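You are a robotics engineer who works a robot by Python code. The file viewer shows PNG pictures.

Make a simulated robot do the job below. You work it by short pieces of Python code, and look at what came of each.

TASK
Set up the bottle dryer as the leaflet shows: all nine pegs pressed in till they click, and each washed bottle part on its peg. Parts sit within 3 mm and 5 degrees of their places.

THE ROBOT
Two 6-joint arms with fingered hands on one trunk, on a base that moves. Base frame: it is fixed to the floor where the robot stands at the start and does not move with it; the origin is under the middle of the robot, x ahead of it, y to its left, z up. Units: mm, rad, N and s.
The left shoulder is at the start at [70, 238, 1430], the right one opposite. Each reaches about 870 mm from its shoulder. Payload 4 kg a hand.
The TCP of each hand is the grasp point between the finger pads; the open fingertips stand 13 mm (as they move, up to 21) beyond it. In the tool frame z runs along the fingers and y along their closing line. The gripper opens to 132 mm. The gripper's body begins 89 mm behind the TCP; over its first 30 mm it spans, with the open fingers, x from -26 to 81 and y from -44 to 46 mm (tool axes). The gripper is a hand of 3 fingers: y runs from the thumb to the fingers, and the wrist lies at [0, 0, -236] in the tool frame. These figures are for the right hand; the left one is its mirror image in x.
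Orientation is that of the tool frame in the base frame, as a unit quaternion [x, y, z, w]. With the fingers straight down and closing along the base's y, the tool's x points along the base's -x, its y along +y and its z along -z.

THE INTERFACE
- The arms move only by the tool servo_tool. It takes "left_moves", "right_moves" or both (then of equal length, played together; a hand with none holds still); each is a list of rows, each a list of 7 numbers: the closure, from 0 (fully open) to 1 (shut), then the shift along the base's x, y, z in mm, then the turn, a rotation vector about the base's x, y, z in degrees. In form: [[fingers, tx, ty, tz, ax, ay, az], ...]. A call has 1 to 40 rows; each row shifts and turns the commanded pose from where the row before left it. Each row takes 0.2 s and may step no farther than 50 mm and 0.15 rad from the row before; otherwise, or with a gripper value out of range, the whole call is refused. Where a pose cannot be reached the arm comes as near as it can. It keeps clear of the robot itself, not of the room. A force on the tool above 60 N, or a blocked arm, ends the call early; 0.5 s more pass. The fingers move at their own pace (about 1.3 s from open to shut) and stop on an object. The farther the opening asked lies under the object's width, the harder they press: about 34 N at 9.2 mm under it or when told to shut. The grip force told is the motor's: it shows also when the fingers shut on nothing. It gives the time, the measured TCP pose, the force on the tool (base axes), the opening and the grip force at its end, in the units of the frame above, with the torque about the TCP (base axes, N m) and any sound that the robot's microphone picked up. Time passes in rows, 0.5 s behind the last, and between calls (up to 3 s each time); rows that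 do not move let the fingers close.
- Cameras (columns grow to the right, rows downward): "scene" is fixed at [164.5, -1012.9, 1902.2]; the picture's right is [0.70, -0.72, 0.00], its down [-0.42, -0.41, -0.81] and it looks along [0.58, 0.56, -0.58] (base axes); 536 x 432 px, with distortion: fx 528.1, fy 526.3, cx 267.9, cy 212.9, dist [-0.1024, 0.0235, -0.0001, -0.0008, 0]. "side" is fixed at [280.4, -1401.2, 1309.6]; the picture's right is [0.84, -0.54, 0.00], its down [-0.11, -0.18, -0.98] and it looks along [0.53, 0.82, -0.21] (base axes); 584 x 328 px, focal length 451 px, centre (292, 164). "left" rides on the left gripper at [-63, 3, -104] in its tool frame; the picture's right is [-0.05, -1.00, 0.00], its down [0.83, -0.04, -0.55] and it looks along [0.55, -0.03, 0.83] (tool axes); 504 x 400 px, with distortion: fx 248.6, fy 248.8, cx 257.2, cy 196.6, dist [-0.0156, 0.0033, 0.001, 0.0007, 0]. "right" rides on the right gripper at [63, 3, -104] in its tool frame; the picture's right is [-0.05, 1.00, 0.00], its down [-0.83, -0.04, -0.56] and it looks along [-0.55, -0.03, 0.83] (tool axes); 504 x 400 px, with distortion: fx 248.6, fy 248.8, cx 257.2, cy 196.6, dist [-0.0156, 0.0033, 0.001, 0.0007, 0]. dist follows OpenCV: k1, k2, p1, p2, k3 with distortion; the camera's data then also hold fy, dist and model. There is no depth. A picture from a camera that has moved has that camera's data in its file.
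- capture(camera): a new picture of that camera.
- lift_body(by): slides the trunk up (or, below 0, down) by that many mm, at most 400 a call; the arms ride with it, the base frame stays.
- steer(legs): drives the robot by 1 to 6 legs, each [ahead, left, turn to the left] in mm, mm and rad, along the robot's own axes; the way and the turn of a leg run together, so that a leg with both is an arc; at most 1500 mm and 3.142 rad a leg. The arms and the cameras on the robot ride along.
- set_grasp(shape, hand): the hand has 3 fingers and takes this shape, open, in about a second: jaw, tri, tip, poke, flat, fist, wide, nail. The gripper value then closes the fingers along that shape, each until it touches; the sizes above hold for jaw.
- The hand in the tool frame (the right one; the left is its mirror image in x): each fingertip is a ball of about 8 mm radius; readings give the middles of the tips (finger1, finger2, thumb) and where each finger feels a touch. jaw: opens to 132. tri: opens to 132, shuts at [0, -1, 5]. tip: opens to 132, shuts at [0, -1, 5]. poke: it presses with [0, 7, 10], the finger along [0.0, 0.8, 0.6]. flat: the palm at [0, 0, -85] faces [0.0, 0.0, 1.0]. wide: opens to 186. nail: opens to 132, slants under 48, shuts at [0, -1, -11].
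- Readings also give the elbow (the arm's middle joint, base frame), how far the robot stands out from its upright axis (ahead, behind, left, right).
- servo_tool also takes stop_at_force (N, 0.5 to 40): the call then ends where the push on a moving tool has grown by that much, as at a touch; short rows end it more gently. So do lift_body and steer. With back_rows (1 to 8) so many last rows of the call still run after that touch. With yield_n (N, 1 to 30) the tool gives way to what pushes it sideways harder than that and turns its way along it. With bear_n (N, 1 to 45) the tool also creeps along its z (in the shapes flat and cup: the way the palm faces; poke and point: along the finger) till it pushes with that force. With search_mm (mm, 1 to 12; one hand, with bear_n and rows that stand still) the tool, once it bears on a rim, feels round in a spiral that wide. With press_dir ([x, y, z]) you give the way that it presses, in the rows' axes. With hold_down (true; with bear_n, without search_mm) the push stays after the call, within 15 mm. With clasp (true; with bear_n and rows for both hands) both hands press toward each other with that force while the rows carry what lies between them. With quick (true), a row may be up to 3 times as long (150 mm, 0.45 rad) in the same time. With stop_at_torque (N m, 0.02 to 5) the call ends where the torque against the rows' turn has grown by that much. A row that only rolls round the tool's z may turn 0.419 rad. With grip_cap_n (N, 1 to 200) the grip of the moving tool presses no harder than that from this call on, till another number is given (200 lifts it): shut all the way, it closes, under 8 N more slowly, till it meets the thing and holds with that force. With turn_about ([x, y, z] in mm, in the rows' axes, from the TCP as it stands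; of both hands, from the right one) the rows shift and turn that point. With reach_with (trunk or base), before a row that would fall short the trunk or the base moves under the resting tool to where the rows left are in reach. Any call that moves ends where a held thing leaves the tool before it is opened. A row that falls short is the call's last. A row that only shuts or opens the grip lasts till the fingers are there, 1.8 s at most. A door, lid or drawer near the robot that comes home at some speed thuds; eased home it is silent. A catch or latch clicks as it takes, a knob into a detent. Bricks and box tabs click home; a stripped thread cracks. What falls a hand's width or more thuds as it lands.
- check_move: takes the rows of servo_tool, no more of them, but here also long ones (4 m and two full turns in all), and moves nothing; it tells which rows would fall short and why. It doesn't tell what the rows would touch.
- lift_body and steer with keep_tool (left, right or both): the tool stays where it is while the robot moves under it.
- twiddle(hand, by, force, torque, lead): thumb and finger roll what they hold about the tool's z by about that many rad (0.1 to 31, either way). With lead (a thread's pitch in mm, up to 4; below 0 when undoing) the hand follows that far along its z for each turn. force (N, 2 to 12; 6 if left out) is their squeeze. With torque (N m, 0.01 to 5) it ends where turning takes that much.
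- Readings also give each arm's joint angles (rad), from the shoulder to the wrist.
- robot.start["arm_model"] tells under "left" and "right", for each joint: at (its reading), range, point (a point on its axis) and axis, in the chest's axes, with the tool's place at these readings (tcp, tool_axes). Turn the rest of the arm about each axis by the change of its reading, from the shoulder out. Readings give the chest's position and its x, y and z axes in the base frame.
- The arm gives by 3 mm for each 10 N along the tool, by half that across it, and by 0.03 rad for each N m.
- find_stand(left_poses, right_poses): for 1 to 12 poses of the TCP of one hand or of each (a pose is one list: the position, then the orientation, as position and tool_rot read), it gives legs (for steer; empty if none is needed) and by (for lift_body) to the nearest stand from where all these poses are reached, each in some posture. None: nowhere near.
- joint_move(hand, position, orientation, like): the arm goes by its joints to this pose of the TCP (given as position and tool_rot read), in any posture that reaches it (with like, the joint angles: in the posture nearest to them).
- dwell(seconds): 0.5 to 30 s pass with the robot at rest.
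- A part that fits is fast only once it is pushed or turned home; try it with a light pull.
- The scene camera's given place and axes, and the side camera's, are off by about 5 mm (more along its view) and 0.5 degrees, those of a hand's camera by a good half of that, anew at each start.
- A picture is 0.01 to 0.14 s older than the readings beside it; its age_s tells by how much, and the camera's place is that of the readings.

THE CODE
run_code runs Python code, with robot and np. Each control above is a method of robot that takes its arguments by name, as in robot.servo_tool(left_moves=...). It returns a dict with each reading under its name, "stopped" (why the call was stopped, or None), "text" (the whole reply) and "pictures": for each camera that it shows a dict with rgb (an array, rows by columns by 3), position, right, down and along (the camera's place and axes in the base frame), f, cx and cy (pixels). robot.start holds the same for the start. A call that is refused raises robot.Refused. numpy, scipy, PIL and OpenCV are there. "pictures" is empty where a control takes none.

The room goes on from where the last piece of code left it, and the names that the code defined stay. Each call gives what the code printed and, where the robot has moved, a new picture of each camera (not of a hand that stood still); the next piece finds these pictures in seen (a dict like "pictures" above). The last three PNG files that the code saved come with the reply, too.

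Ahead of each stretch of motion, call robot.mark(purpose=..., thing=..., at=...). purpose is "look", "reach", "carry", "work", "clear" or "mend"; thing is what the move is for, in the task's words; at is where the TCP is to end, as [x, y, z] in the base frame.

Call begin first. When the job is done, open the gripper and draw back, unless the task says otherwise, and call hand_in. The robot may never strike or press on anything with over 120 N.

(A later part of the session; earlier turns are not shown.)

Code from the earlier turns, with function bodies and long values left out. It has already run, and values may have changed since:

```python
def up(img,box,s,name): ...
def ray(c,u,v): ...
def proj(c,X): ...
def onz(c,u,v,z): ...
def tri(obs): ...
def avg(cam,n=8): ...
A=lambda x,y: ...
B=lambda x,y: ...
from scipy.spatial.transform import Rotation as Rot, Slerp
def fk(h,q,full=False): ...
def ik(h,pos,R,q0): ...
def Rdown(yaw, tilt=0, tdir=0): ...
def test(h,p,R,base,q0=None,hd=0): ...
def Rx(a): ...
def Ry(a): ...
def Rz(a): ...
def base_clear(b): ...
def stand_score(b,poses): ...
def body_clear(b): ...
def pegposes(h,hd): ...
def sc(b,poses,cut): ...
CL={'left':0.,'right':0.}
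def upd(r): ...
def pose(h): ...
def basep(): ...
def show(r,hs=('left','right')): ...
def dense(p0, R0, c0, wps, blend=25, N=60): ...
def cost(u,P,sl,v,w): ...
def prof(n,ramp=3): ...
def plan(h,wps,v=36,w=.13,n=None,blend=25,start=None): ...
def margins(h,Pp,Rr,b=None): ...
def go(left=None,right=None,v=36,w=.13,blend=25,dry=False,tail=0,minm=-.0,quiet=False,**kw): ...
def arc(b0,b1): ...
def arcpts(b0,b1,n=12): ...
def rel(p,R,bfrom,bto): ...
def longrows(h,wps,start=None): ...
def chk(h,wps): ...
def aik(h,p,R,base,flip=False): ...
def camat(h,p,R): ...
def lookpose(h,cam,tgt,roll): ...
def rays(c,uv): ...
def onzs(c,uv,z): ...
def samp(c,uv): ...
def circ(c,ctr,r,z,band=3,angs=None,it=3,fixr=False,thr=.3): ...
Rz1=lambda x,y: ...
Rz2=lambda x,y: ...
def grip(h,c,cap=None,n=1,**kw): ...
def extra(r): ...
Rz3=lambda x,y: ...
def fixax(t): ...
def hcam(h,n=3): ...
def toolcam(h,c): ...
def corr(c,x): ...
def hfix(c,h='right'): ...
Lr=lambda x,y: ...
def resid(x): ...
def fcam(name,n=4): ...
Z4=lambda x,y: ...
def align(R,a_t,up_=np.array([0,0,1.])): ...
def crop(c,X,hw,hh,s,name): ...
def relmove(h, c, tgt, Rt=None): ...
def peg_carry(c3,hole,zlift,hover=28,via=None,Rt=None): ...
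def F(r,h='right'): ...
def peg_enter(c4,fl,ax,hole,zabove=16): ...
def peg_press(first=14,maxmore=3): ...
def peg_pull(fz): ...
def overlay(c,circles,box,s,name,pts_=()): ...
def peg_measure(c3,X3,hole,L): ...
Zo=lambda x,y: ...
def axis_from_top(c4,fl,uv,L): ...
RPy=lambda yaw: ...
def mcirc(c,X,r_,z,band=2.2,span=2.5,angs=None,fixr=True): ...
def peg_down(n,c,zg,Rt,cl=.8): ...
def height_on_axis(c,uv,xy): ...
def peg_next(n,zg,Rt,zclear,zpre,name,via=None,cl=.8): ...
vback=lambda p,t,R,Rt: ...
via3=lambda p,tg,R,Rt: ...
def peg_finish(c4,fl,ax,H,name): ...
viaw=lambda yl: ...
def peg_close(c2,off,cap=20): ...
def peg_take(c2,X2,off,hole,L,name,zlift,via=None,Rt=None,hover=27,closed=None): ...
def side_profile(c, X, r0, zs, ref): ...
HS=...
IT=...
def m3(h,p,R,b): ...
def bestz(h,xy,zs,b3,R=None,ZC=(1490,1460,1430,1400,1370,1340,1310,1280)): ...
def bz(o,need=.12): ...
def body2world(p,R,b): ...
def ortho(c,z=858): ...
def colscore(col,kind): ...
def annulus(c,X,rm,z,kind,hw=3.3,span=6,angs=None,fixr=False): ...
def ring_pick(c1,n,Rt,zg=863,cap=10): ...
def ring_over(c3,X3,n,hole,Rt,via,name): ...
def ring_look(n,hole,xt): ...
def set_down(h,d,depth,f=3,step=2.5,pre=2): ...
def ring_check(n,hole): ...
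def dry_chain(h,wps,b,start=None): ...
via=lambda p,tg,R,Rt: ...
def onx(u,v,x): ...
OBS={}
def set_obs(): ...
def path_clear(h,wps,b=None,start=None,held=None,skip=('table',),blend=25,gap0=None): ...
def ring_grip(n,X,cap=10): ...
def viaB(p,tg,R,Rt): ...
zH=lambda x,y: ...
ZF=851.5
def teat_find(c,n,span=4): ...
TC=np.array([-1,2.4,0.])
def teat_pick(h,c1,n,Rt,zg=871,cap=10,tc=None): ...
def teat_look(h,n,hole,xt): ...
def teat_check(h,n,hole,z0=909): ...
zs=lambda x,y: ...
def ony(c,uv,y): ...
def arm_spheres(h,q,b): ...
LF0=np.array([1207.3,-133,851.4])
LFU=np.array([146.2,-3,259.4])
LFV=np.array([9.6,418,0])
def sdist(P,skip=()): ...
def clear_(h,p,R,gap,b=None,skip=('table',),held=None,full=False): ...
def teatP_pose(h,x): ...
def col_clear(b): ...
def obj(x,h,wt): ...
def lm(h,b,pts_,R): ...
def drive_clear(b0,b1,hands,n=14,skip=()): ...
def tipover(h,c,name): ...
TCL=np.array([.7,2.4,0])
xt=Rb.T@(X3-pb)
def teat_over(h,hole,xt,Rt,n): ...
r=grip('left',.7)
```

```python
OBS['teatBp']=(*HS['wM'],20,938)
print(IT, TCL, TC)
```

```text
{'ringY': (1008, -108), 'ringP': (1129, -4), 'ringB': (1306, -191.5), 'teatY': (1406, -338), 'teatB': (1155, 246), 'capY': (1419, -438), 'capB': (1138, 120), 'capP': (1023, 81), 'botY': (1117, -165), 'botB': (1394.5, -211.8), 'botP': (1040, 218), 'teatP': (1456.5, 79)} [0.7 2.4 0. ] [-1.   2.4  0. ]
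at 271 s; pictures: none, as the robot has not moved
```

```python
print(LF0,LFU,LFV)
for x in ([865.4,-198.4,-42.1,1431.9,145.1,9.2,-4.4],[864.6,-194.2,-42.5,1470.1,202.9,0.2,-2.9]):
    p,R,b=teatP_pose('left',x); print(p,R[:,2],b,base_clear(b),col_clear(b))
    for dz in (0,30,60,100,150,200,265):
        pp=p+[0,0,dz]
        q,m,el,d=aik('left',pp,R,b)
        print(dz,round(m,2),q,None if el is None else el.round(),clear_('left',pp,R,40,b,full=True))
cs=fcam('scene'); 
```

```text
[1207.3 -133.   851.4] [146.2  -3.  259.4] [  9.6 418.    0. ]
[1457.51   80.22  873.85] [ 0.08  0.16 -0.98] (865.4, -198.4, -42.1, 1431.9) 40.268265348115705 52.73498149844329
0 0.24 [-0.6   1.11  0.    1.53  0.94 -1.01 -1.38] [1230.  180. 1299.] [(13.9, 'wallB'), (15.9, 'leaf'), (78.3, 'brace-54'), (90.8, 'brace205')]
30 -0.01 [-0.79  1.36  0.    1.62  1.09 -0.87 -1.23] [1267.  181. 1362.] [(13.9, 'wallB'), (28.6, 'leaf'), (86.0, 'brace-54'), (92.5, 'brace205')]
60 -1.06 None None [(13.9, 'wallB'), (43.0, 'leaf'), (89.9, 'brace-54'), (94.5, 'brace205')]
100 -1.18 None None [(13.9, 'wallB'), (23.3, 'leaf'), (94.0, 'brace-54'), (97.6, 'brace205')]
150 -1.33 None None [(13.9, 'wallB'), (21.1, 'leaf'), (99.6, 'brace-54'), (109.8, 'brace205')]
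200 -1.46 None None [(13.9, 'wallB'), (43.2, 'leaf'), (107.5, 'brace-54'), (138.5, 'brace205')]
265 -1.59 None None [(13.9, 'wallB'), (63.3, 'leaf'), (140.8, 'brace-54'), (163.1, 'brace205')]
[1455.34   81.2   873.45] [ 0.05  0.   -1.  ] (864.6, -194.2, -42.5, 1470.1) 42.93113895072702 52.560637624751166
0 0.34 [-0.53  1.01  0.    1.34  1.11 -0.89 -0.65] [1216.  174. 1308.] [(11.9, 'wallB'), (17.5, 'leaf'), (80.7, 'brace205'), (89.1, 'brace-54')]
30 0.19 [-0.67  1.16  0.    1.45  1.21 -0.82 -0.54] [1236.  187. 1352.] [(11.9, 'wallB'), (37.6, 'leaf'), (84.4, 'brace205'), (90.7, 'brace-54')]
60 -0.13 [-0.96  1.48  0.    1.55  1.45 -0.57 -0.41] [1288.  173. 1429.] [(11.9, 'wallB'), (42.9, 'leaf'), (88.3, 'brace205'), (92.5, 'brace-54')]
100 -1.11 None None [(11.9, 'wallB'), (23.2, 'leaf'), (93.8, 'brace205'), (95.4, 'brace-54')]
150 -1.25 None None [(11.9, 'wallB'), (17.8, 'leaf'), (101.1, 'brace205'), (106.4, 'brace-54')]
200 -1.39 None None [(11.9, 'wallB'), (56.6, 'leaf'), (112.2, 'brace205'), (134.4, 'brace-54')]
265 -1.54 None None [(11.9, 'wallB'), (76.9, 'leaf'), (141.8, 'brace205'), (154.6, 'brace-54')]
at 271 s; pictures: none, as the robot has not moved
```

```python
from scipy.optimize import minimize
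def evalP(x,verbose=False):
    p,R,b=teatP_pose('left',x); sc=[]
    for dz in (0,45):
        q,m,el,d=aik('left',p+[0,0,dz],R,b)
        if q is None: return -100+m*10
        c=clear_('left',p+[0,0,dz],R,40,b,full=True); sc+=[c[0][0],(m-.08)*160]
        if verbose: print(dz,round(m,2),q,c[:2])
    tilt=np.hypot(x[5],x[6]); bc,cc=base_clear(b),col_clear(b)
    if verbose: print('tilt',round(tilt,1),'base',round(bc),round(cc))
    sc+=[bc-22,cc-25]
    sc=np.array(sc); return -2*np.log(np.exp(-sc/2).sum())-max(0,tilt-3)*1.0
res=[]
for yaw0 in (145,165,185,205):
  for b0 in ([865,-196,-42],[840,-200,-30],[880,-230,-20]):
    f=lambda y:-evalP([y[0],y[1],y[2],1488.5,y[3],y[4],y[5]])
    y0=np.array([*b0,yaw0,0,-3.])
    o=minimize(f,y0,method='Nelder-Mead',options=dict(maxfev=500,initial_simplex=np.vstack([y0,y0+np.diag([15,15,6,12,2,1.5])])))
    res.append((round(-o.fun,1),o.x.round(1)))
res.sort(key=lambda t:-t[0])
for s_,y in res[:6]:
    print(s_,y); evalP([y[0],y[1],y[2],1488.5,y[3],y[4],y[5]],True)
```

```text
11.9 [ 868.5 -191.7  -42.3  201.    -0.    -3.6]
0 0.42 [-0.48  0.93  0.    1.3   1.04 -0.89 -0.72] [(13.8, 'leaf'), (13.8, 'wallB')]
45 0.2 [-0.67  1.15  0.    1.47  1.18 -0.81 -0.56] [(13.8, 'wallB'), (41.2, 'leaf')]
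tilt 3.6 base 44 49
11.9 [ 868.8 -191.4  -42.6  200.8    0.2   -3.7]
0 0.41 [-0.49  0.94  0.    1.3   1.04 -0.88 -0.71] [(14.0, 'leaf'), (14.1, 'wallB')]
45 0.19 [-0.69  1.16  0.    1.47  1.18 -0.8  -0.55] [(14.1, 'wallB'), (40.6, 'leaf')]
tilt 3.7 base 44 48
11.8 [ 864.1 -196.   -42.5  201.    -0.1   -3.6]
0 0.41 [-0.48  0.94  0.    1.27  1.07 -0.88 -0.74] [(13.8, 'leaf'), (13.8, 'wallB')]
45 0.2 [-0.67  1.15  0.    1.44  1.21 -0.8  -0.58] [(13.8, 'wallB'), (41.6, 'leaf')]
tilt 3.6 base 44 53
11.7 [ 871.9 -186.2  -41.8  179.3    0.1   -3.6]
0 0.43 [-0.47  0.92  0.    1.31  1.01 -0.91 -1.08] [(13.7, 'wallB'), (13.8, 'leaf')]
45 0.22 [-0.64  1.13  0.    1.48  1.14 -0.84 -0.92] [(13.7, 'wallB'), (41.7, 'leaf')]
tilt 3.6 base 43 47
11.7 [ 857.9 -201.5  -42.7  179.3   -0.3   -3.7]
0 0.41 [-0.46  0.94  0.    1.23  1.1  -0.87 -1.16] [(13.8, 'leaf'), (13.9, 'wallB')]
45 0.19 [-0.66  1.16  0.    1.41  1.24 -0.79 -1.01] [(13.9, 'wallB'), (42.6, 'leaf')]
tilt 3.7 base 43 59
11.6 [ 870.5 -189.6  -41.9  145.9   -0.3   -3.9]
0 0.42 [-0.47  0.93  0.    1.3   1.03 -0.89 -1.68] [(13.9, 'wallB'), (14.1, 'leaf')]
45 0.21 [-0.65  1.14  0.    1.47  1.16 -0.82 -1.52] [(13.9, 'wallB'), (42.0, 'leaf')]
tilt 3.9 base 44 48
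at 271 s; pictures: none, as the robot has not moved
```

```python
bP=(866,-194,-42.3,1488.5)
def RP(yaw,tx=0,ty=-3.7): return Rot.from_rotvec(np.radians([tx,ty,0])).as_matrix()@Rdown(yaw)
for yaw in (145,160,180):
    print('yaw',yaw)
    for y,zs in ((-230,(1000,1020)),(-180,(1000,1020)),(-135,(950,980,1000)),(-95,(925,950,980)),(-54,(925,950,980)),(0,(925,950)),(40,(915,930)),(79,(873,900,920))):
        o=[]
        for z in zs:
            for x in (1450,1457):
                p=np.array([x,y,z]); R=RP(yaw); q,m,el,d=aik('left',p,R,bP); c=clear_('left',p,R,40,bP)
                o.append((x,z,round(m,2),c))
        print(y,o)
p,R=pose('left'); pr,Rr_=pose('right'); b0=basep()
print(drive_clear(b0,bP,{'left':(np.array([1030,-377,1010.]),R,40,None),'right':(pr,Rr_,72,None)}))
print(rel([1030,-377,1010.],R,b0,bP)[0], arc(b0,bP))
```

```text
yaw 145
-230 [(1450, 1000, 0.27, (16.9, 'wallB')), (1457, 1000, 0.28, (9.9, 'wallB')), (1450, 1020, 0.22, (16.9, 'wallB')), (1457, 1020, 0.22, (9.9, 'wallB'))]
-180 [(1450, 1000, 0.34, (13.3, 'botB')), (1457, 1000, 0.35, (10.5, 'wallB')), (1450, 1020, 0.3, (17.1, 'wallB')), (1457, 1020, 0.3, (10.2, 'wallB'))]
-135 [(1450, 950, 0.54, (14.8, 'botB')), (1457, 950, 0.54, (11.1, 'wallB')), (1450, 980, 0.49, (17.8, 'wallB')), (1457, 980, 0.49, (11.0, 'wallB')), (1450, 1000, 0.46, (13.2, 'leaf')), (1457, 1000, 0.45, (10.5, 'wallB'))]
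-95 [(1450, 925, 0.65, (14.4, 'brace-54')), (1457, 925, 0.66, (11.6, 'wallB')), (1450, 950, 0.59, (18.6, 'wallB')), (1457, 950, 0.59, (11.6, 'wallB')), (1450, 980, 0.49, (17.7, 'wallB')), (1457, 980, 0.5, (10.9, 'wallB'))]
-54 [(1450, 925, 0.53, (19.1, 'wallB')), (1457, 925, 0.53, (12.1, 'wallB')), (1450, 950, 0.44, (18.8, 'wallB')), (1457, 950, 0.45, (12.1, 'wallB')), (1450, 980, 0.31, (17.7, 'wallB')), (1457, 980, 0.32, (11.0, 'wallB'))]
0 [(1450, 925, 0.36, (19.7, 'wallB')), (1457, 925, 0.37, (12.7, 'wallB')), (1450, 950, 0.23, (19.2, 'wallB')), (1457, 950, 0.25, (12.6, 'wallB'))]
40 [(1450, 915, 0.3, (20.2, 'wallB')), (1457, 915, 0.31, (13.2, 'wallB')), (1450, 930, 0.22, (20.2, 'wallB')), (1457, 930, 0.23, (13.2, 'wallB'))]
79 [(1450, 873, 0.41, (9.5, 'leaf')), (1457, 873, 0.42, (13.6, 'wallB')), (1450, 900, 0.3, (20.6, 'wallB')), (1457, 900, 0.31, (13.6, 'wallB')), (1450, 920, 0.18, (20.6, 'wallB')), (1457, 920, 0.2, (13.6, 'wallB'))]
yaw 160
-230 [(1450, 1000, 0.27, (15.6, 'wallB')), (1457, 1000, 0.28, (8.6, 'wallB')), (1450, 1020, 0.22, (15.6, 'wallB')), (1457, 1020, 0.22, (8.6, 'wallB'))]
-180 [(1450, 1000, 0.34, (14.6, 'botB')), (1457, 1000, 0.35, (9.2, 'wallB')), (1450, 1020, 0.3, (16.2, 'wallB')), (1457, 1020, 0.3, (9.2, 'wallB'))]
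-135 [(1450, 950, 0.54, (12.2, 'botB')), (1457, 950, 0.54, (9.7, 'wallB')), (1450, 980, 0.49, (15.0, 'leaf')), (1457, 980, 0.49, (9.7, 'wallB')), (1450, 1000, 0.46, (6.5, 'leaf')), (1457, 1000, 0.45, (9.7, 'wallB'))]
-95 [(1450, 925, 0.65, (13.1, 'brace-54')), (1457, 925, 0.66, (10.2, 'wallB')), (1450, 950, 0.59, (17.2, 'brace-54')), (1457, 950, 0.59, (10.2, 'wallB')), (1450, 980, 0.49, (14.2, 'leaf')), (1457, 980, 0.5, (10.2, 'wallB'))]
-54 [(1450, 925, 0.53, (12.2, 'brace-54')), (1457, 925, 0.53, (10.7, 'wallB')), (1450, 950, 0.44, (16.4, 'brace-54')), (1457, 950, 0.45, (10.7, 'wallB')), (1450, 980, 0.31, (13.4, 'leaf')), (1457, 980, 0.32, (10.7, 'wallB'))]
0 [(1450, 925, 0.36, (18.3, 'wallB')), (1457, 925, 0.37, (11.3, 'wallB')), (1450, 950, 0.23, (18.3, 'wallB')), (1457, 950, 0.25, (11.3, 'wallB'))]
40 [(1450, 915, 0.3, (18.8, 'wallB')), (1457, 915, 0.31, (11.8, 'wallB')), (1450, 930, 0.22, (18.8, 'wallB')), (1457, 930, 0.23, (11.8, 'wallB'))]
79 [(1450, 873, 0.41, (9.5, 'leaf')), (1457, 873, 0.42, (12.3, 'wallB')), (1450, 900, 0.3, (19.3, 'wallB')), (1457, 900, 0.31, (12.3, 'wallB')), (1450, 920, 0.18, (19.3, 'wallB')), (1457, 920, 0.2, (12.3, 'wallB'))]
yaw 180
-230 [(1450, 1000, 0.27, (16.3, 'wallB')), (1457, 1000, 0.28, (9.3, 'wallB')), (1450, 1020, 0.22, (16.3, 'wallB')), (1457, 1020, 0.22, (9.3, 'wallB'))]
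-180 [(1450, 1000, 0.34, (16.9, 'wallB')), (1457, 1000, 0.35, (9.9, 'wallB')), (1450, 1020, 0.3, (16.9, 'wallB')), (1457, 1020, 0.3, (9.9, 'wallB'))]
-135 [(1450, 950, 0.54, (17.4, 'wallB')), (1457, 950, 0.54, (10.4, 'wallB')), (1450, 980, 0.49, (13.0, 'leaf')), (1457, 980, 0.49, (10.4, 'wallB')), (1450, 1000, 0.46, (4.2, 'leaf')), (1457, 1000, 0.45, (10.4, 'wallB'))]
-95 [(1450, 925, 0.65, (17.9, 'wallB')), (1457, 925, 0.66, (10.9, 'wallB')), (1450, 950, 0.59, (17.9, 'wallB')), (1457, 950, 0.59, (10.9, 'wallB')), (1450, 980, 0.49, (12.2, 'leaf')), (1457, 980, 0.5, (10.9, 'wallB'))]
-54 [(1450, 925, 0.53, (3.9, 'brace-54')), (1457, 925, 0.53, (10.9, 'brace-54')), (1450, 950, 0.44, (8.9, 'brace-54')), (1457, 950, 0.45, (11.4, 'wallB')), (1450, 980, 0.31, (11.3, 'leaf')), (1457, 980, 0.32, (11.0, 'wallB'))]
0 [(1450, 925, 0.36, (19.1, 'wallB')), (1457, 925, 0.37, (12.1, 'wallB')), (1450, 950, 0.23, (19.1, 'wallB')), (1457, 950, 0.25, (12.1, 'wallB'))]
40 [(1450, 915, 0.3, (19.5, 'wallB')), (1457, 915, 0.31, (12.5, 'wallB')), (1450, 930, 0.22, (19.5, 'wallB')), (1457, 930, 0.23, (12.5, 'wallB'))]
79 [(1450, 873, 0.41, (9.5, 'leaf')), (1457, 873, 0.42, (13.0, 'wallB')), (1450, 900, 0.3, (20.0, 'wallB')), (1457, 900, 0.31, (13.0, 'wallB')), (1450, 920, 0.18, (20.0, 'wallB')), (1457, 920, 0.2, (13.0, 'wallB'))]
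[(np.float64(22.252856881865753), 'base'), (51.647612459781044, 'col'), (16.6, 'left:leaf'), (119.6, 'right:teatYp')]
[1259.03 -182.95 1010.  ] [48.40495455842555, 277.00668278240425, 0.07772572640639866]
at 271 s; pictures: none, as the robot has not moved
```

```python
for y,z0 in ((-235,1020),(-185,1010),(-135,990),(-95,970),(-54,950),(0,935),(40,925),(79,918)):
    best=[]
    for yaw in (100,115,130,145):
        def f(v):
            p=np.array([v[0],y,v[1]]); R=RP(yaw,0,v[2]); q,m,el,d=aik('left',p,R,bP)
            if q is None: return 100-m
            c=clear_('left',p,R,36,bP)[0]
            return -min(c,(m-.08)*200)+abs(v[2]+3)*.5+abs(v[1]-z0)*.03
        y0=np.array([1440,z0,-3.]); o=minimize(f,y0,method='Nelder-Mead',options=dict(maxfev=150,initial_simplex=np.vstack([y0,y0+np.diag([6,8,2])])))
        p=np.array([o.x[0],y,o.x[1]]); R=RP(yaw,0,o.x[2])
        best.append((yaw,o.x.round(1).tolist(),clear_('left',p,R,36,bP)[0],round(aik('left',p,R,bP)[1],2)))
    print(y,best)
```

```text
-235 [(100, [1421.4, 1026.8, -11.1], 32.1, 0.24), (115, [1424.7, 1020.2, -7.9], 29.9, 0.23), (130, [1384.8, 1037.7, -20.0], 45.8, 0.31), (145, [1423.9, 1063.2, -27.0], 54.4, 0.35)]
-185 [(100, [1415.5, 1032.0, -3.0], 31.4, 0.24), (115, [1422.0, 1039.5, -3.0], 28.9, 0.23), (130, [1431.4, 1065.0, -11.7], 34.2, 0.25), (145, [1439.2, 1048.6, -4.2], 29.3, 0.23)]
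-135 [(100, [1425.7, 995.0, -0.7], 19.9, 0.43), (115, [1428.0, 987.7, -1.4], 22.2, 0.45), (130, [1437.9, 979.0, -3.0], 20.6, 0.48), (145, [1446.3, 969.5, -3.9], 22.5, 0.5)]
-95 [(100, [1419.7, 959.9, 2.0], 24.2, 0.55), (115, [1425.4, 954.0, -2.4], 26.1, 0.57), (130, [1436.4, 970.0, -3.0], 22.6, 0.52), (145, [1448.0, 971.4, -4.0], 21.1, 0.52)]
-54 [(100, [1437.4, 960.2, -3.0], 11.0, 0.38), (115, [1434.9, 997.1, -3.0], 17.6, 0.17), (130, [1436.7, 967.8, -3.0], 22.8, 0.35), (145, [1442.8, 951.8, -3.9], 26.5, 0.42)]
0 [(100, [1427.5, 942.2, -3.0], 21.6, 0.24), (115, [1432.1, 949.8, -3.0], 21.0, 0.2), (130, [1435.7, 940.4, -3.0], 24.4, 0.27), (145, [1442.4, 942.6, -4.1], 28.2, 0.26)]
40 [(100, [1413.9, 923.6, 2.7], 31.1, 0.24), (115, [1418.6, 922.8, 1.5], 31.4, 0.24), (130, [1427.7, 923.2, -0.8], 31.1, 0.24), (145, [1437.2, 923.5, -3.0], 30.8, 0.24)]
79 [(100, [1415.4, 911.0, 3.4], 29.5, 0.23), (115, [1420.6, 910.9, 2.2], 29.3, 0.23), (130, [1429.0, 911.0, 0.1], 29.0, 0.22), (145, [1440.8, 911.6, -2.7], 28.5, 0.22)]
at 271 s; pictures: none, as the robot has not moved
```

```python
b0=basep(); best=[]
for x in range(720,830,15):
    for y in range(-330,-240,10):
        bm=(x,y,-45,b0[3])
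        c=min(base_clear(t) for t in arcpts(b0,bm,8)+arcpts(bm,bP,8)); best.append((round(c),x,y))
print(sorted(best)[::-1][:8])
Ra=RP(145,0,-4)
pA,RA=rel([1390,-245,1045],RP(147,0,-4),bP,b0); print(pA)
p,R=pose('left')
w1=[(p+[0,0,55],R,.7),((1060,-395,1030),RA,.72),(pA,RA,.72)]
print(path_clear('left',w1,b0,skip=('teatBp','wM'),blend=30))
w2=[((1438,-190,1035),Ra,.72),((1446,-135,978),Ra,.72),((1446,-95,965),Ra,.72),((1443,-54,952),Ra,.72),((1443,0,940),Ra,.72),((1446,45,926),Ra,.72),((1450,76,918),Ra,.7)]
print(path_clear('left',w2,bP,start=(np.array([1390,-245,1045.]),RP(147,0,-4)),blend=20,gap0=38))
```

```text
[(42, 765, -300), (42, 750, -310), (42, 735, -330), (41, 780, -290), (41, 750, -320), (41, 735, -320), (39, 720, -330), (38, 795, -280)]
[1155.76 -449.03 1045.  ]
clear 24.9 (teatYp at [1016. -376.  933.]), margin 0.08
clear 5.0 (leaf at [1442. -163. 1007.]), margin 0.08
at 271 s; pictures: none, as the robot has not moved
```

```python
Ys=[-240,-185,-135,-95,-54,0,45,76]
V0=np.array([[1400,1025,122,-4],[1428,1022,122,-3],[1433,984,124,-2.5],[1436,964,132,-3],[1442,952,143,-3.8],[1443,940,145,-4],[1446,926,145,-4],[1450,918,145,-4]],float)
def stations(V,k=4):
    out=[]
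    for i in range(len(Ys)-1):
        for t in np.arange(0,1,1/k):
            v=V[i]*(1-t)+V[i+1]*t; out.append((np.array([v[0],Ys[i]*(1-t)+Ys[i+1]*t,v[1]]),RP(v[2],0,v[3])))
    return out
def sc_(V):
    s=[]
    for p,R in stations(V,3):
        q,m,el,d=aik('left',p,R,bP)
        s.append(min(clear_('left',p,R,37,bP)[0],(m-.08)*200))
    s=np.array(s); return -3*np.log(np.exp(-s/3).sum())-np.abs(np.diff(V[1:,0],2)).sum()*.05-np.abs(np.diff(V[:,2],2)).sum()*.04-np.abs(np.diff(V[:,3])).sum()*.2-np.abs(np.diff(V[1:,1],2)).sum()*.03
import time; t0=time.time(); rng=np.random.default_rng(0); V=V0.copy(); sb=sc_(V)
while time.time()-t0<35:
    W_=V.copy(); i=rng.integers(0,7); W_[i]+=rng.normal(size=4)*[3,5,4,.7]
    s=sc_(W_)
    if s>sb: V,sb=W_,s
print(V.round(1),sb)
w2=[((V[i,0],Ys[i],V[i,1]),RP(V[i,2],0,V[i,3]),.72) for i in range(1,8)]
st=(np.array([V[0,0],Ys[0],V[0,1]]),RP(V[0,2],0,V[0,3]))
print(path_clear('left',w2,bP,start=st,blend=15,gap0=38))
pA,RA=rel(*st,bP,b0); print(pA)
w1=[(p+[0,0,50],R,.7),((1065,-400,1012),RP(138,0,-1),.72),(pA,RA,.72)]
print(path_clear('left',w1,b0,skip=('teatBp','wM'),blend=30))
bm=(760,-303,-45,b0[3]); pr,Rr_=pose('right')
print(drive_clear(b0,bm,{'left':(pA,RA,40,None),'right':(pr,Rr_,72,None)}))
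print(drive_clear(bm,bP,{'left':(*rel(pA,RA,b0,bm),40,None),'right':(*rel(pr,Rr_,b0,bm),72,None)}))
```

```text
[[1412.9 1010.2   97.5   -2.9]
 [1424.5 1021.   105.3   -3. ]
 [1431.2  993.4  116.1   -3.1]
 [1436.3  966.2  129.5   -3.1]
 [1440.5  952.5  142.    -3.4]
 [1443.   940.   145.    -4. ]
 [1445.5  928.7  145.9   -3.8]
 [1450.   918.   145.    -4. ]] 11.667433470940894
clear 19.6 (botB at [1429. -151. 1002.]), margin 0.20
[1178.95 -445.82 1010.21]
clear 24.9 (teatYp at [1016. -376.  933.]), margin 0.15
[(np.float64(43.37508407771389), 'base'), (151.1091270347399, 'col'), (25.2, 'left:gR'), (234.2, 'right:table')]
[(np.float64(42.2106358860903), 'base'), (51.647612459781044, 'col'), (22.2, 'left:botB'), (119.6, 'right:teatYp')]
at 271 s; pictures: none, as the robot has not moved
```

```python
robot.mark(purpose='reach',thing='pink teat',at=[1413,-240,1012])
pA[2]=1014
w1=[(p+[0,0,50],R,.7),((1065,-400,1014),RP(130,0,-1),.72),(pA,RA,.72)]
r=go(left=w1,v=34,blend=30)
if not r['stopped']:
    r=upd(robot.steer(legs=[arc(basep(),bm),arc(bm,bP)])); show(r,('left','right')); print(basep())
cS=fcam('scene'); cL=hcam('left')
def wire(c,name,s=2,box=None):
    box=box or (0,0,c['rgb'].shape[1],c['rgb'].shape[0])
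    P=[LF0+LFV+LFU*t for t in np.linspace(0,1,12)]+[LF0+LFV*t for t in np.linspace(0,1,8)]+[np.array([1507+.012*y,y,847]) for y in range(-550,330,40)]
    P+=[np.array([1392-(z-851)*.2,yb,z]) for yb in(-54,205) for z in range(851,1090,40)]
    P=[X for X in P if (X-c['position'])@c['along']>20]
    overlay(c,[((*IT['teatP'],ZF),20)] if (np.array([*IT['teatP'],ZF])-c['position'])@c['along']>60 else [],box,s,name,P)
wire(cL,'a.png'); wire(cS,'b.png',3,(200,80,480,330))
```

```text
left rows 12 min margin 0.141 at 7 q end [ 0.05  0.33  0.    1.82  0.3  -1.82 -2.2 ] elbow [ 966. -208. 1188.]
t 273.8 stopped: None base [ 637.3 -357.5  -46.8 1488.8]
  left [1178.7 -444.5 1013.1] z [0.045, -0.004, -0.999] x [0.052, -0.999, 0.007] F [0.0, -0.3, -1.4] M [-0.01, 0.05, 0.01] gap 36.3 grip 0.0
     q [0.04, 0.346, 0.0, 1.833, 0.326, -1.822, -2.187] tips [[-11.9, 27.1, 5.0], [11.8, 26.5, 6.1], [0.6, -28.0, 4.9]]
  + left joints allow a turn about the tool's z of [0.698, -5.061]
t 276.7 stopped: None base [ 864.3 -191.5  -42.7 1488.5]
  left [1412.9 -239.3 1013.8] z [0.047, -0.004, -0.999] x [0.131, -0.991, 0.01] F [-0.5, -0.6, 0.2] M [0.03, -0.01, 0.02] gap 36.2 grip 0.1
     q [0.04, 0.346, 0.0, 1.833, 0.326, -1.822, -2.185] tips [[-11.9, 27.1, 5.0], [11.8, 26.5, 6.1], [0.6, -28.0, 4.9]]
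  right [ 927.9 -618.2 1005.2] z [-0.002, -0.003, -1.0] x [-0.463, 0.886, -0.002] F [0.0, -0.1, 0.0] M [-0.01, -0.02, 0.03] gap 72.1 grip 0.1
     q [-0.251, 0.194, 0.0, 2.133, 0.195, -1.869, -1.117] tips [[11.8, 44.1, 5.0], [-11.8, 43.5, 4.4], [0.3, -45.4, 4.0]]
(864.3, -191.5, -42.742651516759416, 1488.5)
at 277 s; pictures: scene, right, left, side, a.png, b.png
```

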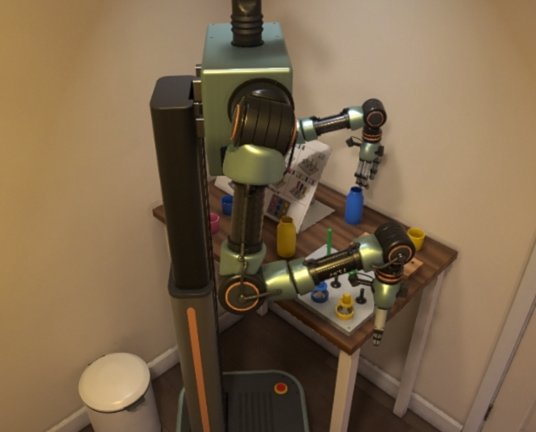

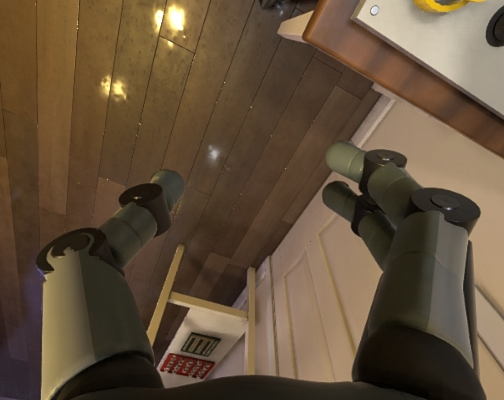

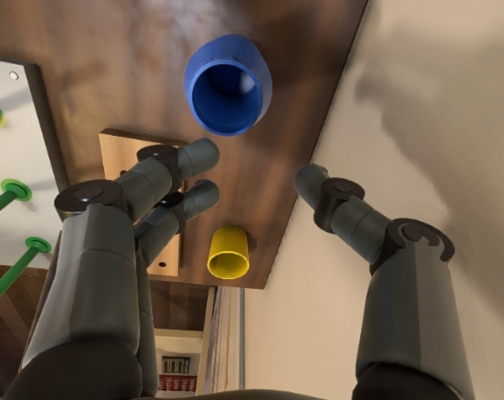

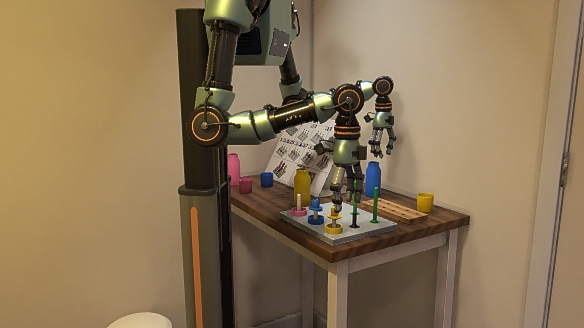

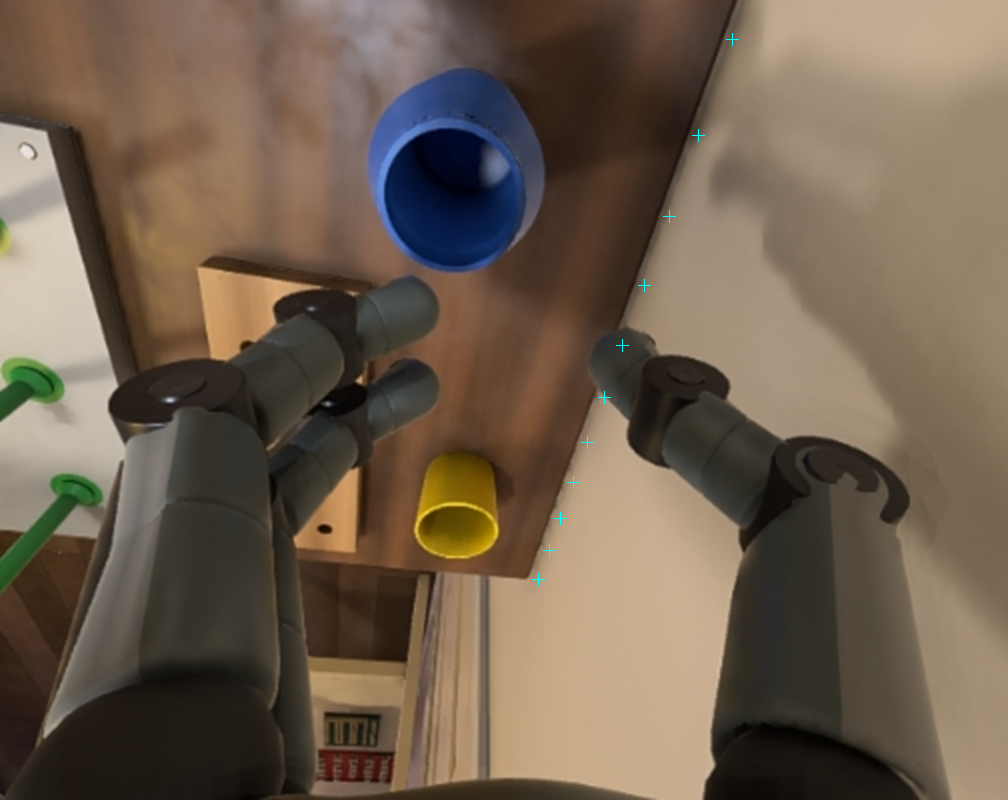

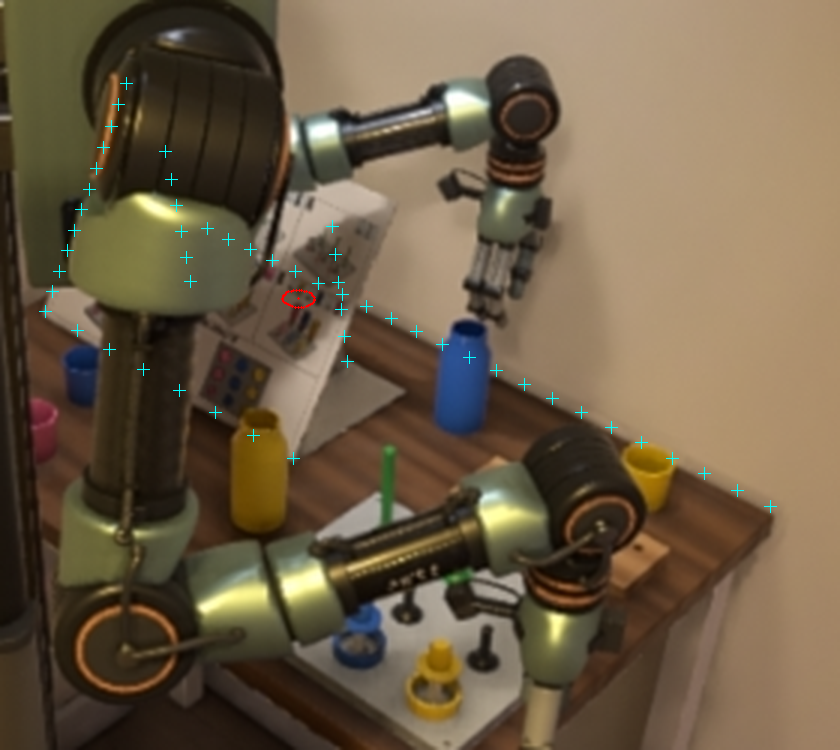

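```python
cBotB=cL
cD=fcam('side')
def wire(c,name,s=2,box=None):
    box=box or (0,0,c['rgb'].shape[1],c['rgb'].shape[0])
    P=[LF0+LFU*t for t in np.linspace(0,1,8)]+[LF0+LFU+LFV*t for t in np.linspace(0,1,12)]+[np.array([1507+.012*y,y,847]) for y in range(-550,330,40)]
    P+=[np.array([1392-(z-851)*.2,yb,z]) for yb in(-54,205) for z in range(851,1090,40)]
    P=[X for X in P if (X-c['position'])@c['along']>20]
    overlay(c,[((*IT['teatP'],ZF),20)] if (np.array([*IT['teatP'],ZF])-c['position'])@c['along']>60 else [],box,s,name,P)
wire(cD,'a.png',5,(250,60,430,230)); wire(cS,'b.png',6,(270,95,410,250))
bP=basep()
print(path_clear('left',w2,bP,blend=15,gap0=38))
```

```text
clear 19.7 (botB at [1429. -150. 1002.]), margin 0.19
at 277 s; pictures: a.png, b.png
```

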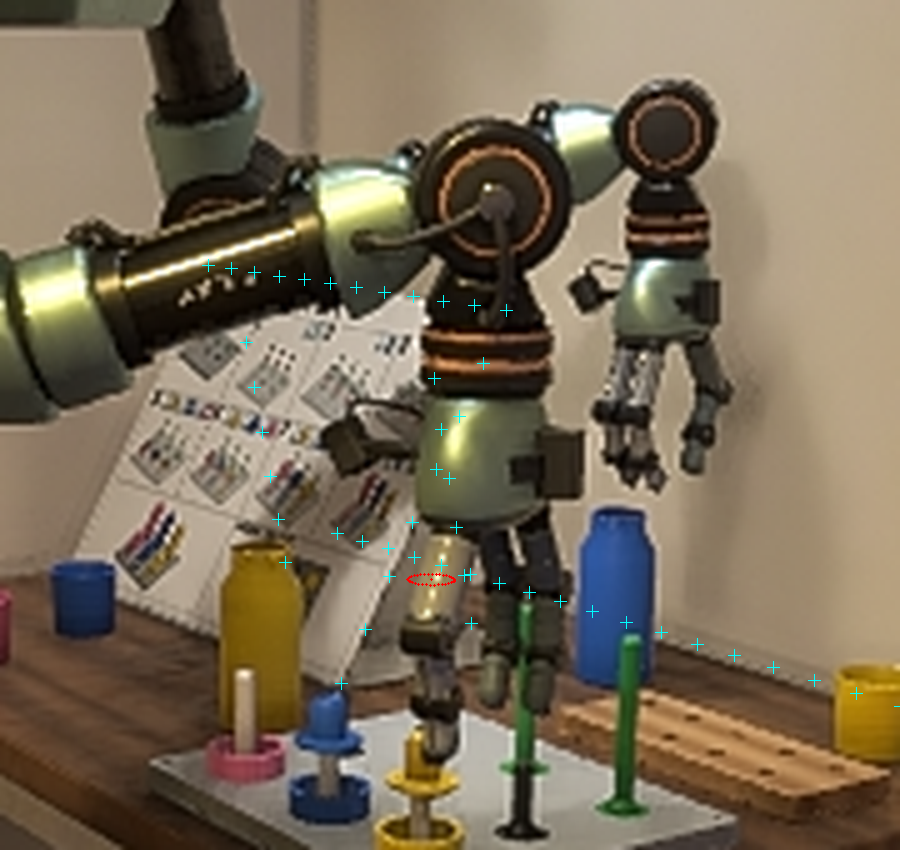

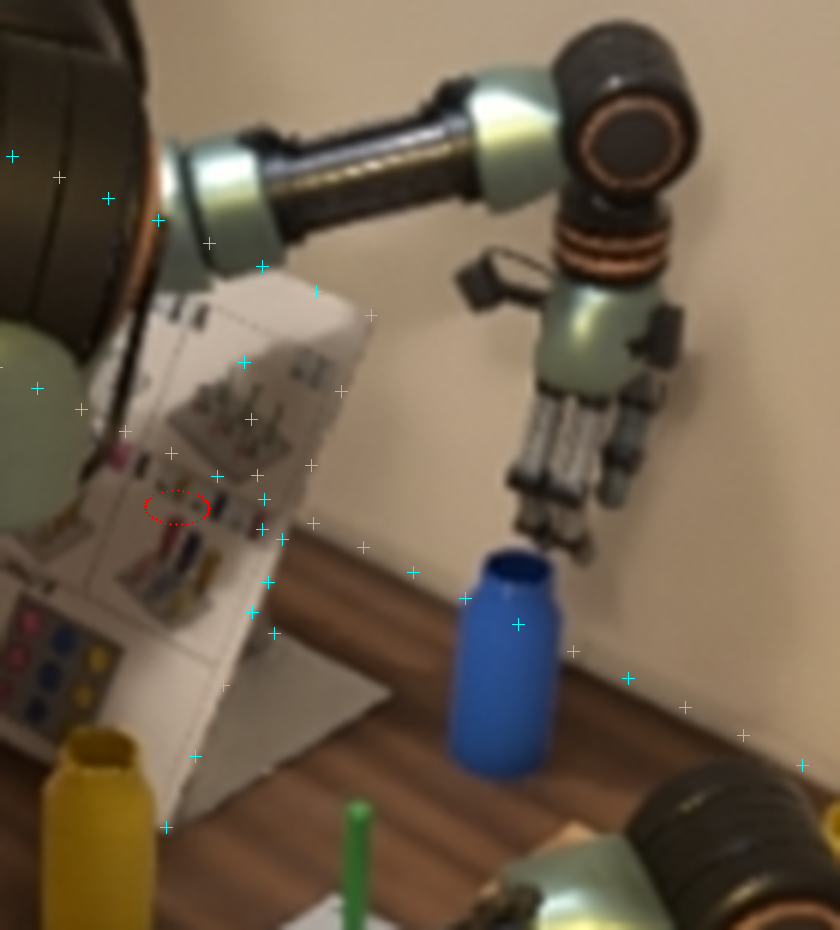

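```python
robot.mark(purpose='reach',thing='pink teat',at=[1450,76,918])
w2[-1]=((1449,76,916),RP(145,0,-4),.7)
r=go(left=w2,v=20,w=.08,blend=15,stop_at_force=5)
c1=hcam('left'); wire(c1,'b.png')
X,rr,e=teat_find(c1,'teatP',span=8); print(X,rr,e)
overlay(c1,[(X,20),((*X[:2],877),7)],(170,60,350,240),5,'a.png')
```

```text
left rows 21 min margin 0.191 at 0 q end [-0.69  1.14  0.    1.48  1.16 -0.8  -1.5 ] elbow [1231.  190. 1367.]
t 291.2 stopped: None base [ 864.2 -191.6  -42.7 1488.5]
  left [1448.5   76.1  915.9] z [0.074, 0.002, -0.997] x [0.816, -0.574, 0.059] F [0.1, 0.0, 0.3] M [0.04, 0.02, 0.03] gap 37.9 grip 0.0
     q [-0.719, 1.166, 0.0, 1.503, 1.155, -0.77, -1.478] tips [[-11.9, 27.1, 5.0], [12.5, 27.8, 6.0], [0.4, -28.6, 4.2]]
  + left joints allow a turn about the tool's z of [1.396, -4.363]
[1456.94   90.6   851.5 ] 20 0.11669720729113031
at 291 s; pictures: scene, left, side, b.png, a.png
```

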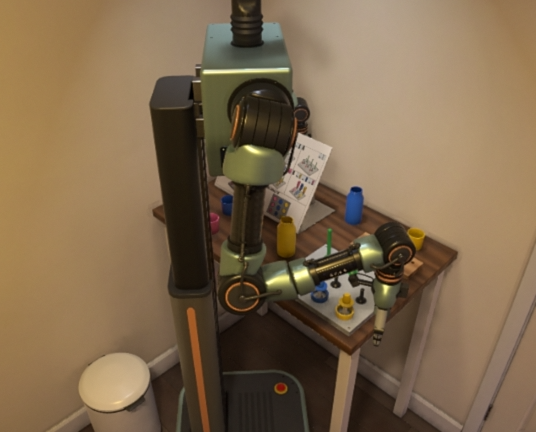

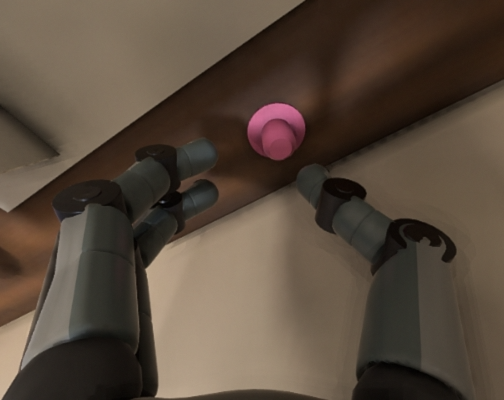

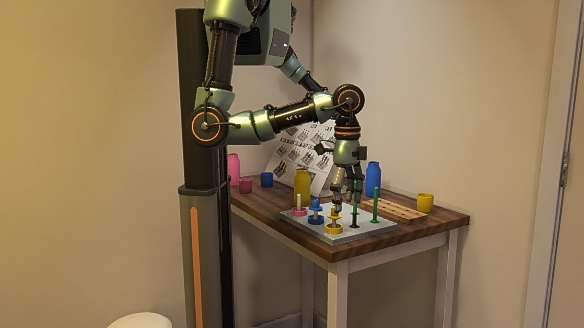

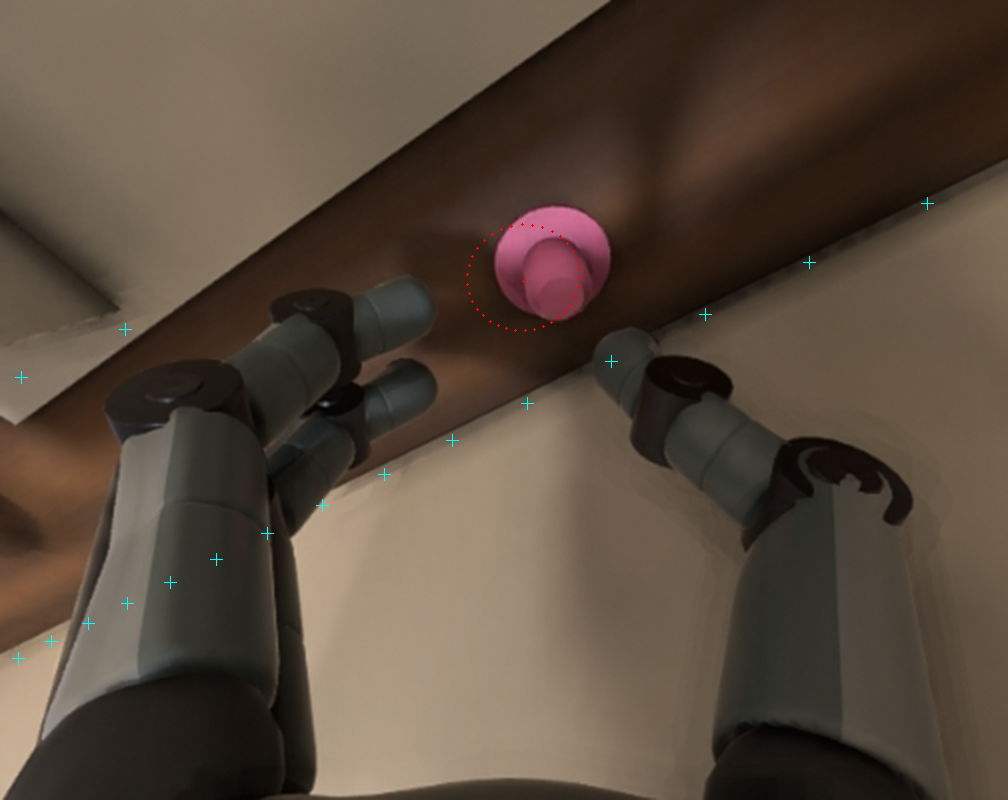

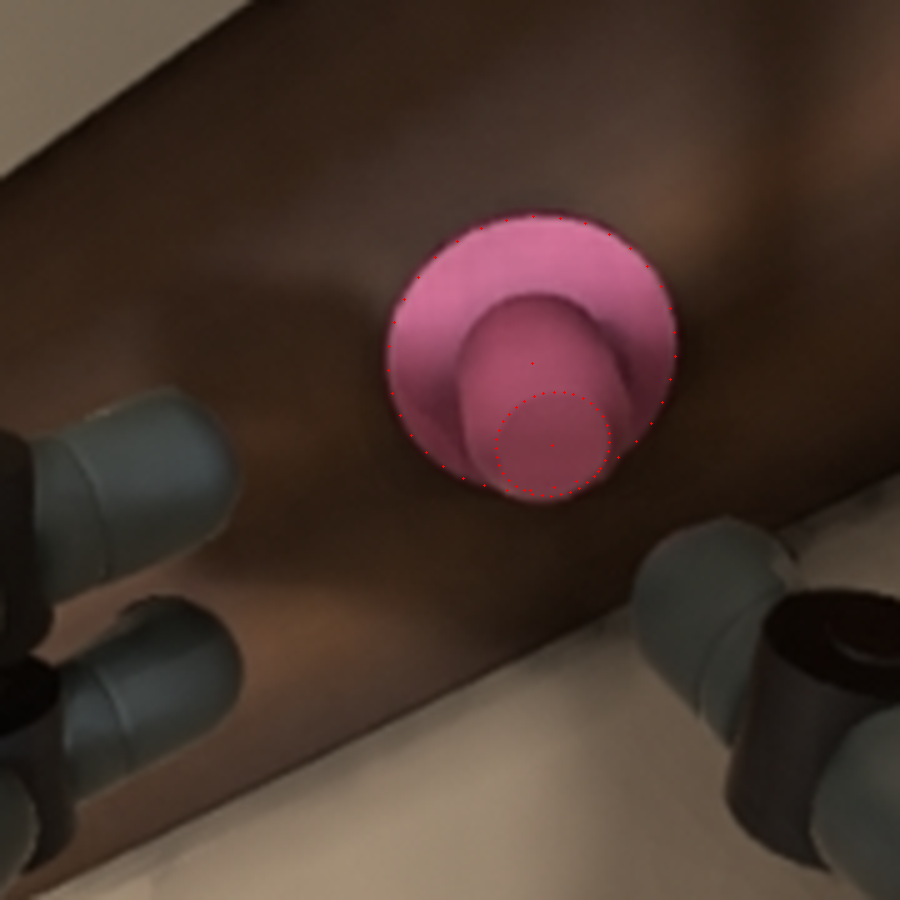

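```python
IT['teatP']=(1456.9,90.6); bP=basep()
for yaw,tx,ty in ((145,0,-4),(145,0,-3.3),(145,1.5,-3.5),(150,0,-3.5),(140,0,-3.5)):
  for zg in (871,873):
    Rt=RP(yaw,tx,ty); t=np.array([*IT['teatP'],zg-4.5])-Rt@(TCL+[0,0,4.5])
    print(yaw,tx,ty,zg,t,clear_('left',t,Rt,39,bP,full=True)[:2],round(aik('left',t,Rt,bP)[1],2),round(aik('left',t+[-6,-10,45],Rt,bP)[1],2))
cS=fcam('scene'); wire(cS,'b.png',8,(265,90,355,190))
```

```text
145 0 -4 871 [1457.39   92.97  871.05] [(12.9, 'leaf'), (13.8, 'wallB')] 0.41 0.2
145 0 -4 873 [1457.39   92.97  873.05] [(13.8, 'wallB'), (14.3, 'leaf')] 0.4 0.18
145 0 -3.3 871 [1457.44   92.97  871.04] [(13.1, 'wallB'), (15.0, 'leaf')] 0.41 0.2
145 0 -3.3 873 [1457.44   92.97  873.04] [(13.1, 'wallB'), (16.3, 'leaf')] 0.4 0.19
145 1.5 -3.5 871 [1457.43   92.85  871.1 ] [(13.4, 'wallB'), (14.2, 'leaf')] 0.42 0.21
145 1.5 -3.5 873 [1457.43   92.85  873.1 ] [(13.4, 'wallB'), (15.5, 'leaf')] 0.41 0.2
150 0 -3.5 871 [1457.22   93.03  871.03] [(12.9, 'wallB'), (14.3, 'leaf')] 0.41 0.2
150 0 -3.5 873 [1457.22   93.03  873.03] [(12.9, 'wallB'), (15.6, 'leaf')] 0.4 0.19
140 0 -3.5 871 [1457.63   92.89  871.05] [(9.7, 'wallB'), (14.6, 'leaf')] 0.41 0.2
140 0 -3.5 873 [1457.63   92.89  873.05] [(9.7, 'wallB'), (15.9, 'leaf')] 0.4 0.19
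at 291 s; pictures: b.png
```

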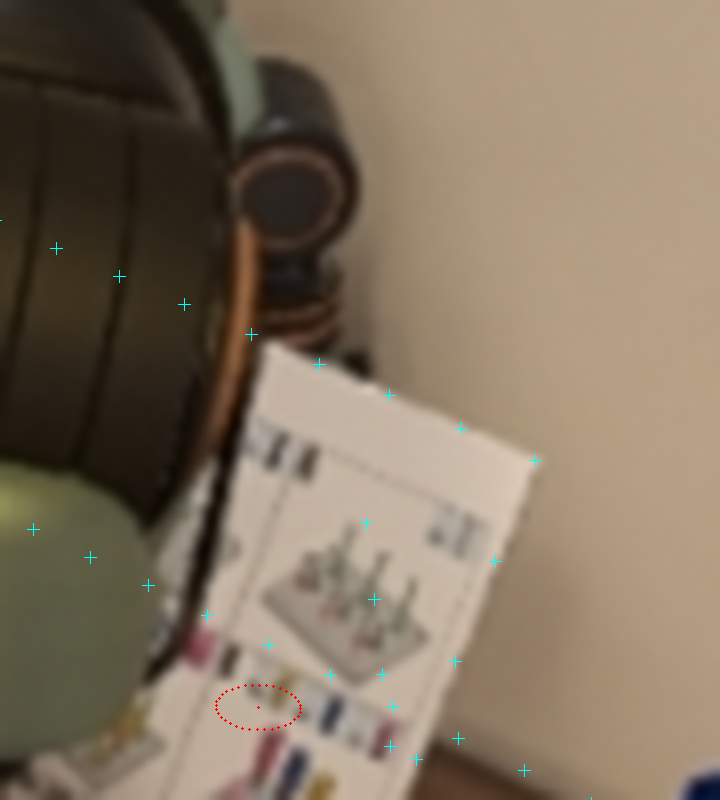

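```python
h='left'; Rt=RP(147,0,-3.6); zg=872; tc=TCL
t=np.array([*X[:2],zg-4.5])-Rt@(tc+[0,0,4.5]); t,Rr=relmove(h,c1,t,Rt); p=pose(h)[0]
robot.mark(purpose='reach',thing='pink teat',at=t.tolist())
r=go(left=[((*t[:2],902),Rr,.7),(t,Rr,.7)],v=14,blend=8,quiet=True,stop_at_force=4); print(pose(h)[0],'F',r[h+'_ft_force'],r.get(h+'_touch'),r['stopped'])
c2=hcam(h); X2,_,e=circ(c2,X,20,ZF,2.5,fixr=True); pb,Rb=c2['tool']; off=Rb.T@(np.array([*X2[:2],pb[2]-4.5])-pb); print('in tool',off,round(e,2))
if not r['stopped']:
    d=Rb@(off-tc-[0,0,4.5]); d[2]=0; print(d)
    rows=([[.7,float(d[0]),float(d[1]),0,0,0,0]] if 1.2<np.linalg.norm(d)<4 else [])+[[1,0,0,0,0,0,0]]*3
    r=upd(robot.servo_tool(left_moves=rows,grip_cap_n=10)); CL[h]=1
    print('gap',r[h+'_finger_gap'],'grip',r[h+'_finger_force'],'tips',r[h+'_fingertips'],'touch',r.get(h+'_touch'),'F',F(r,h),r.get('heard'),r['stopped'])
c3=hcam(h); X3,rr,e=circ(c3,X2,20,ZF,2.5,fixr=True); pb,Rb=c3['tool']
print('held',X3,round(e,2),'in tool',Rb.T@(X3-pb),pb)
overlay(c3,[(X3,20),((*X3[:2],877),7)],(180,100,340,250),5,'a.png')
```

```text
[1457.    91.1  871.7] F [0.4, 0.0, 0.0] None None
in tool [0.55 1.9  4.48] 0.07
[0.15 0.5  0.  ]
gap 13.3 grip 7.4 tips [[-11.6, 11.4, 5.5], [12.2, 15.7, 4.7], [-0.3, -15.6, 3.3]] touch [[-7.6, 7.9, 5.7], [9.2, 10.1, 5.0], [0.8, -8.4, 3.8]] F [ 0.1  -0.05  0.11] None None
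held [1457.6   90.   851.5] 0.48 in tool [ 0.24  1.67 19.98] [1457.09   91.61  871.48]
at 296 s; pictures: scene, left, side, a.png
```

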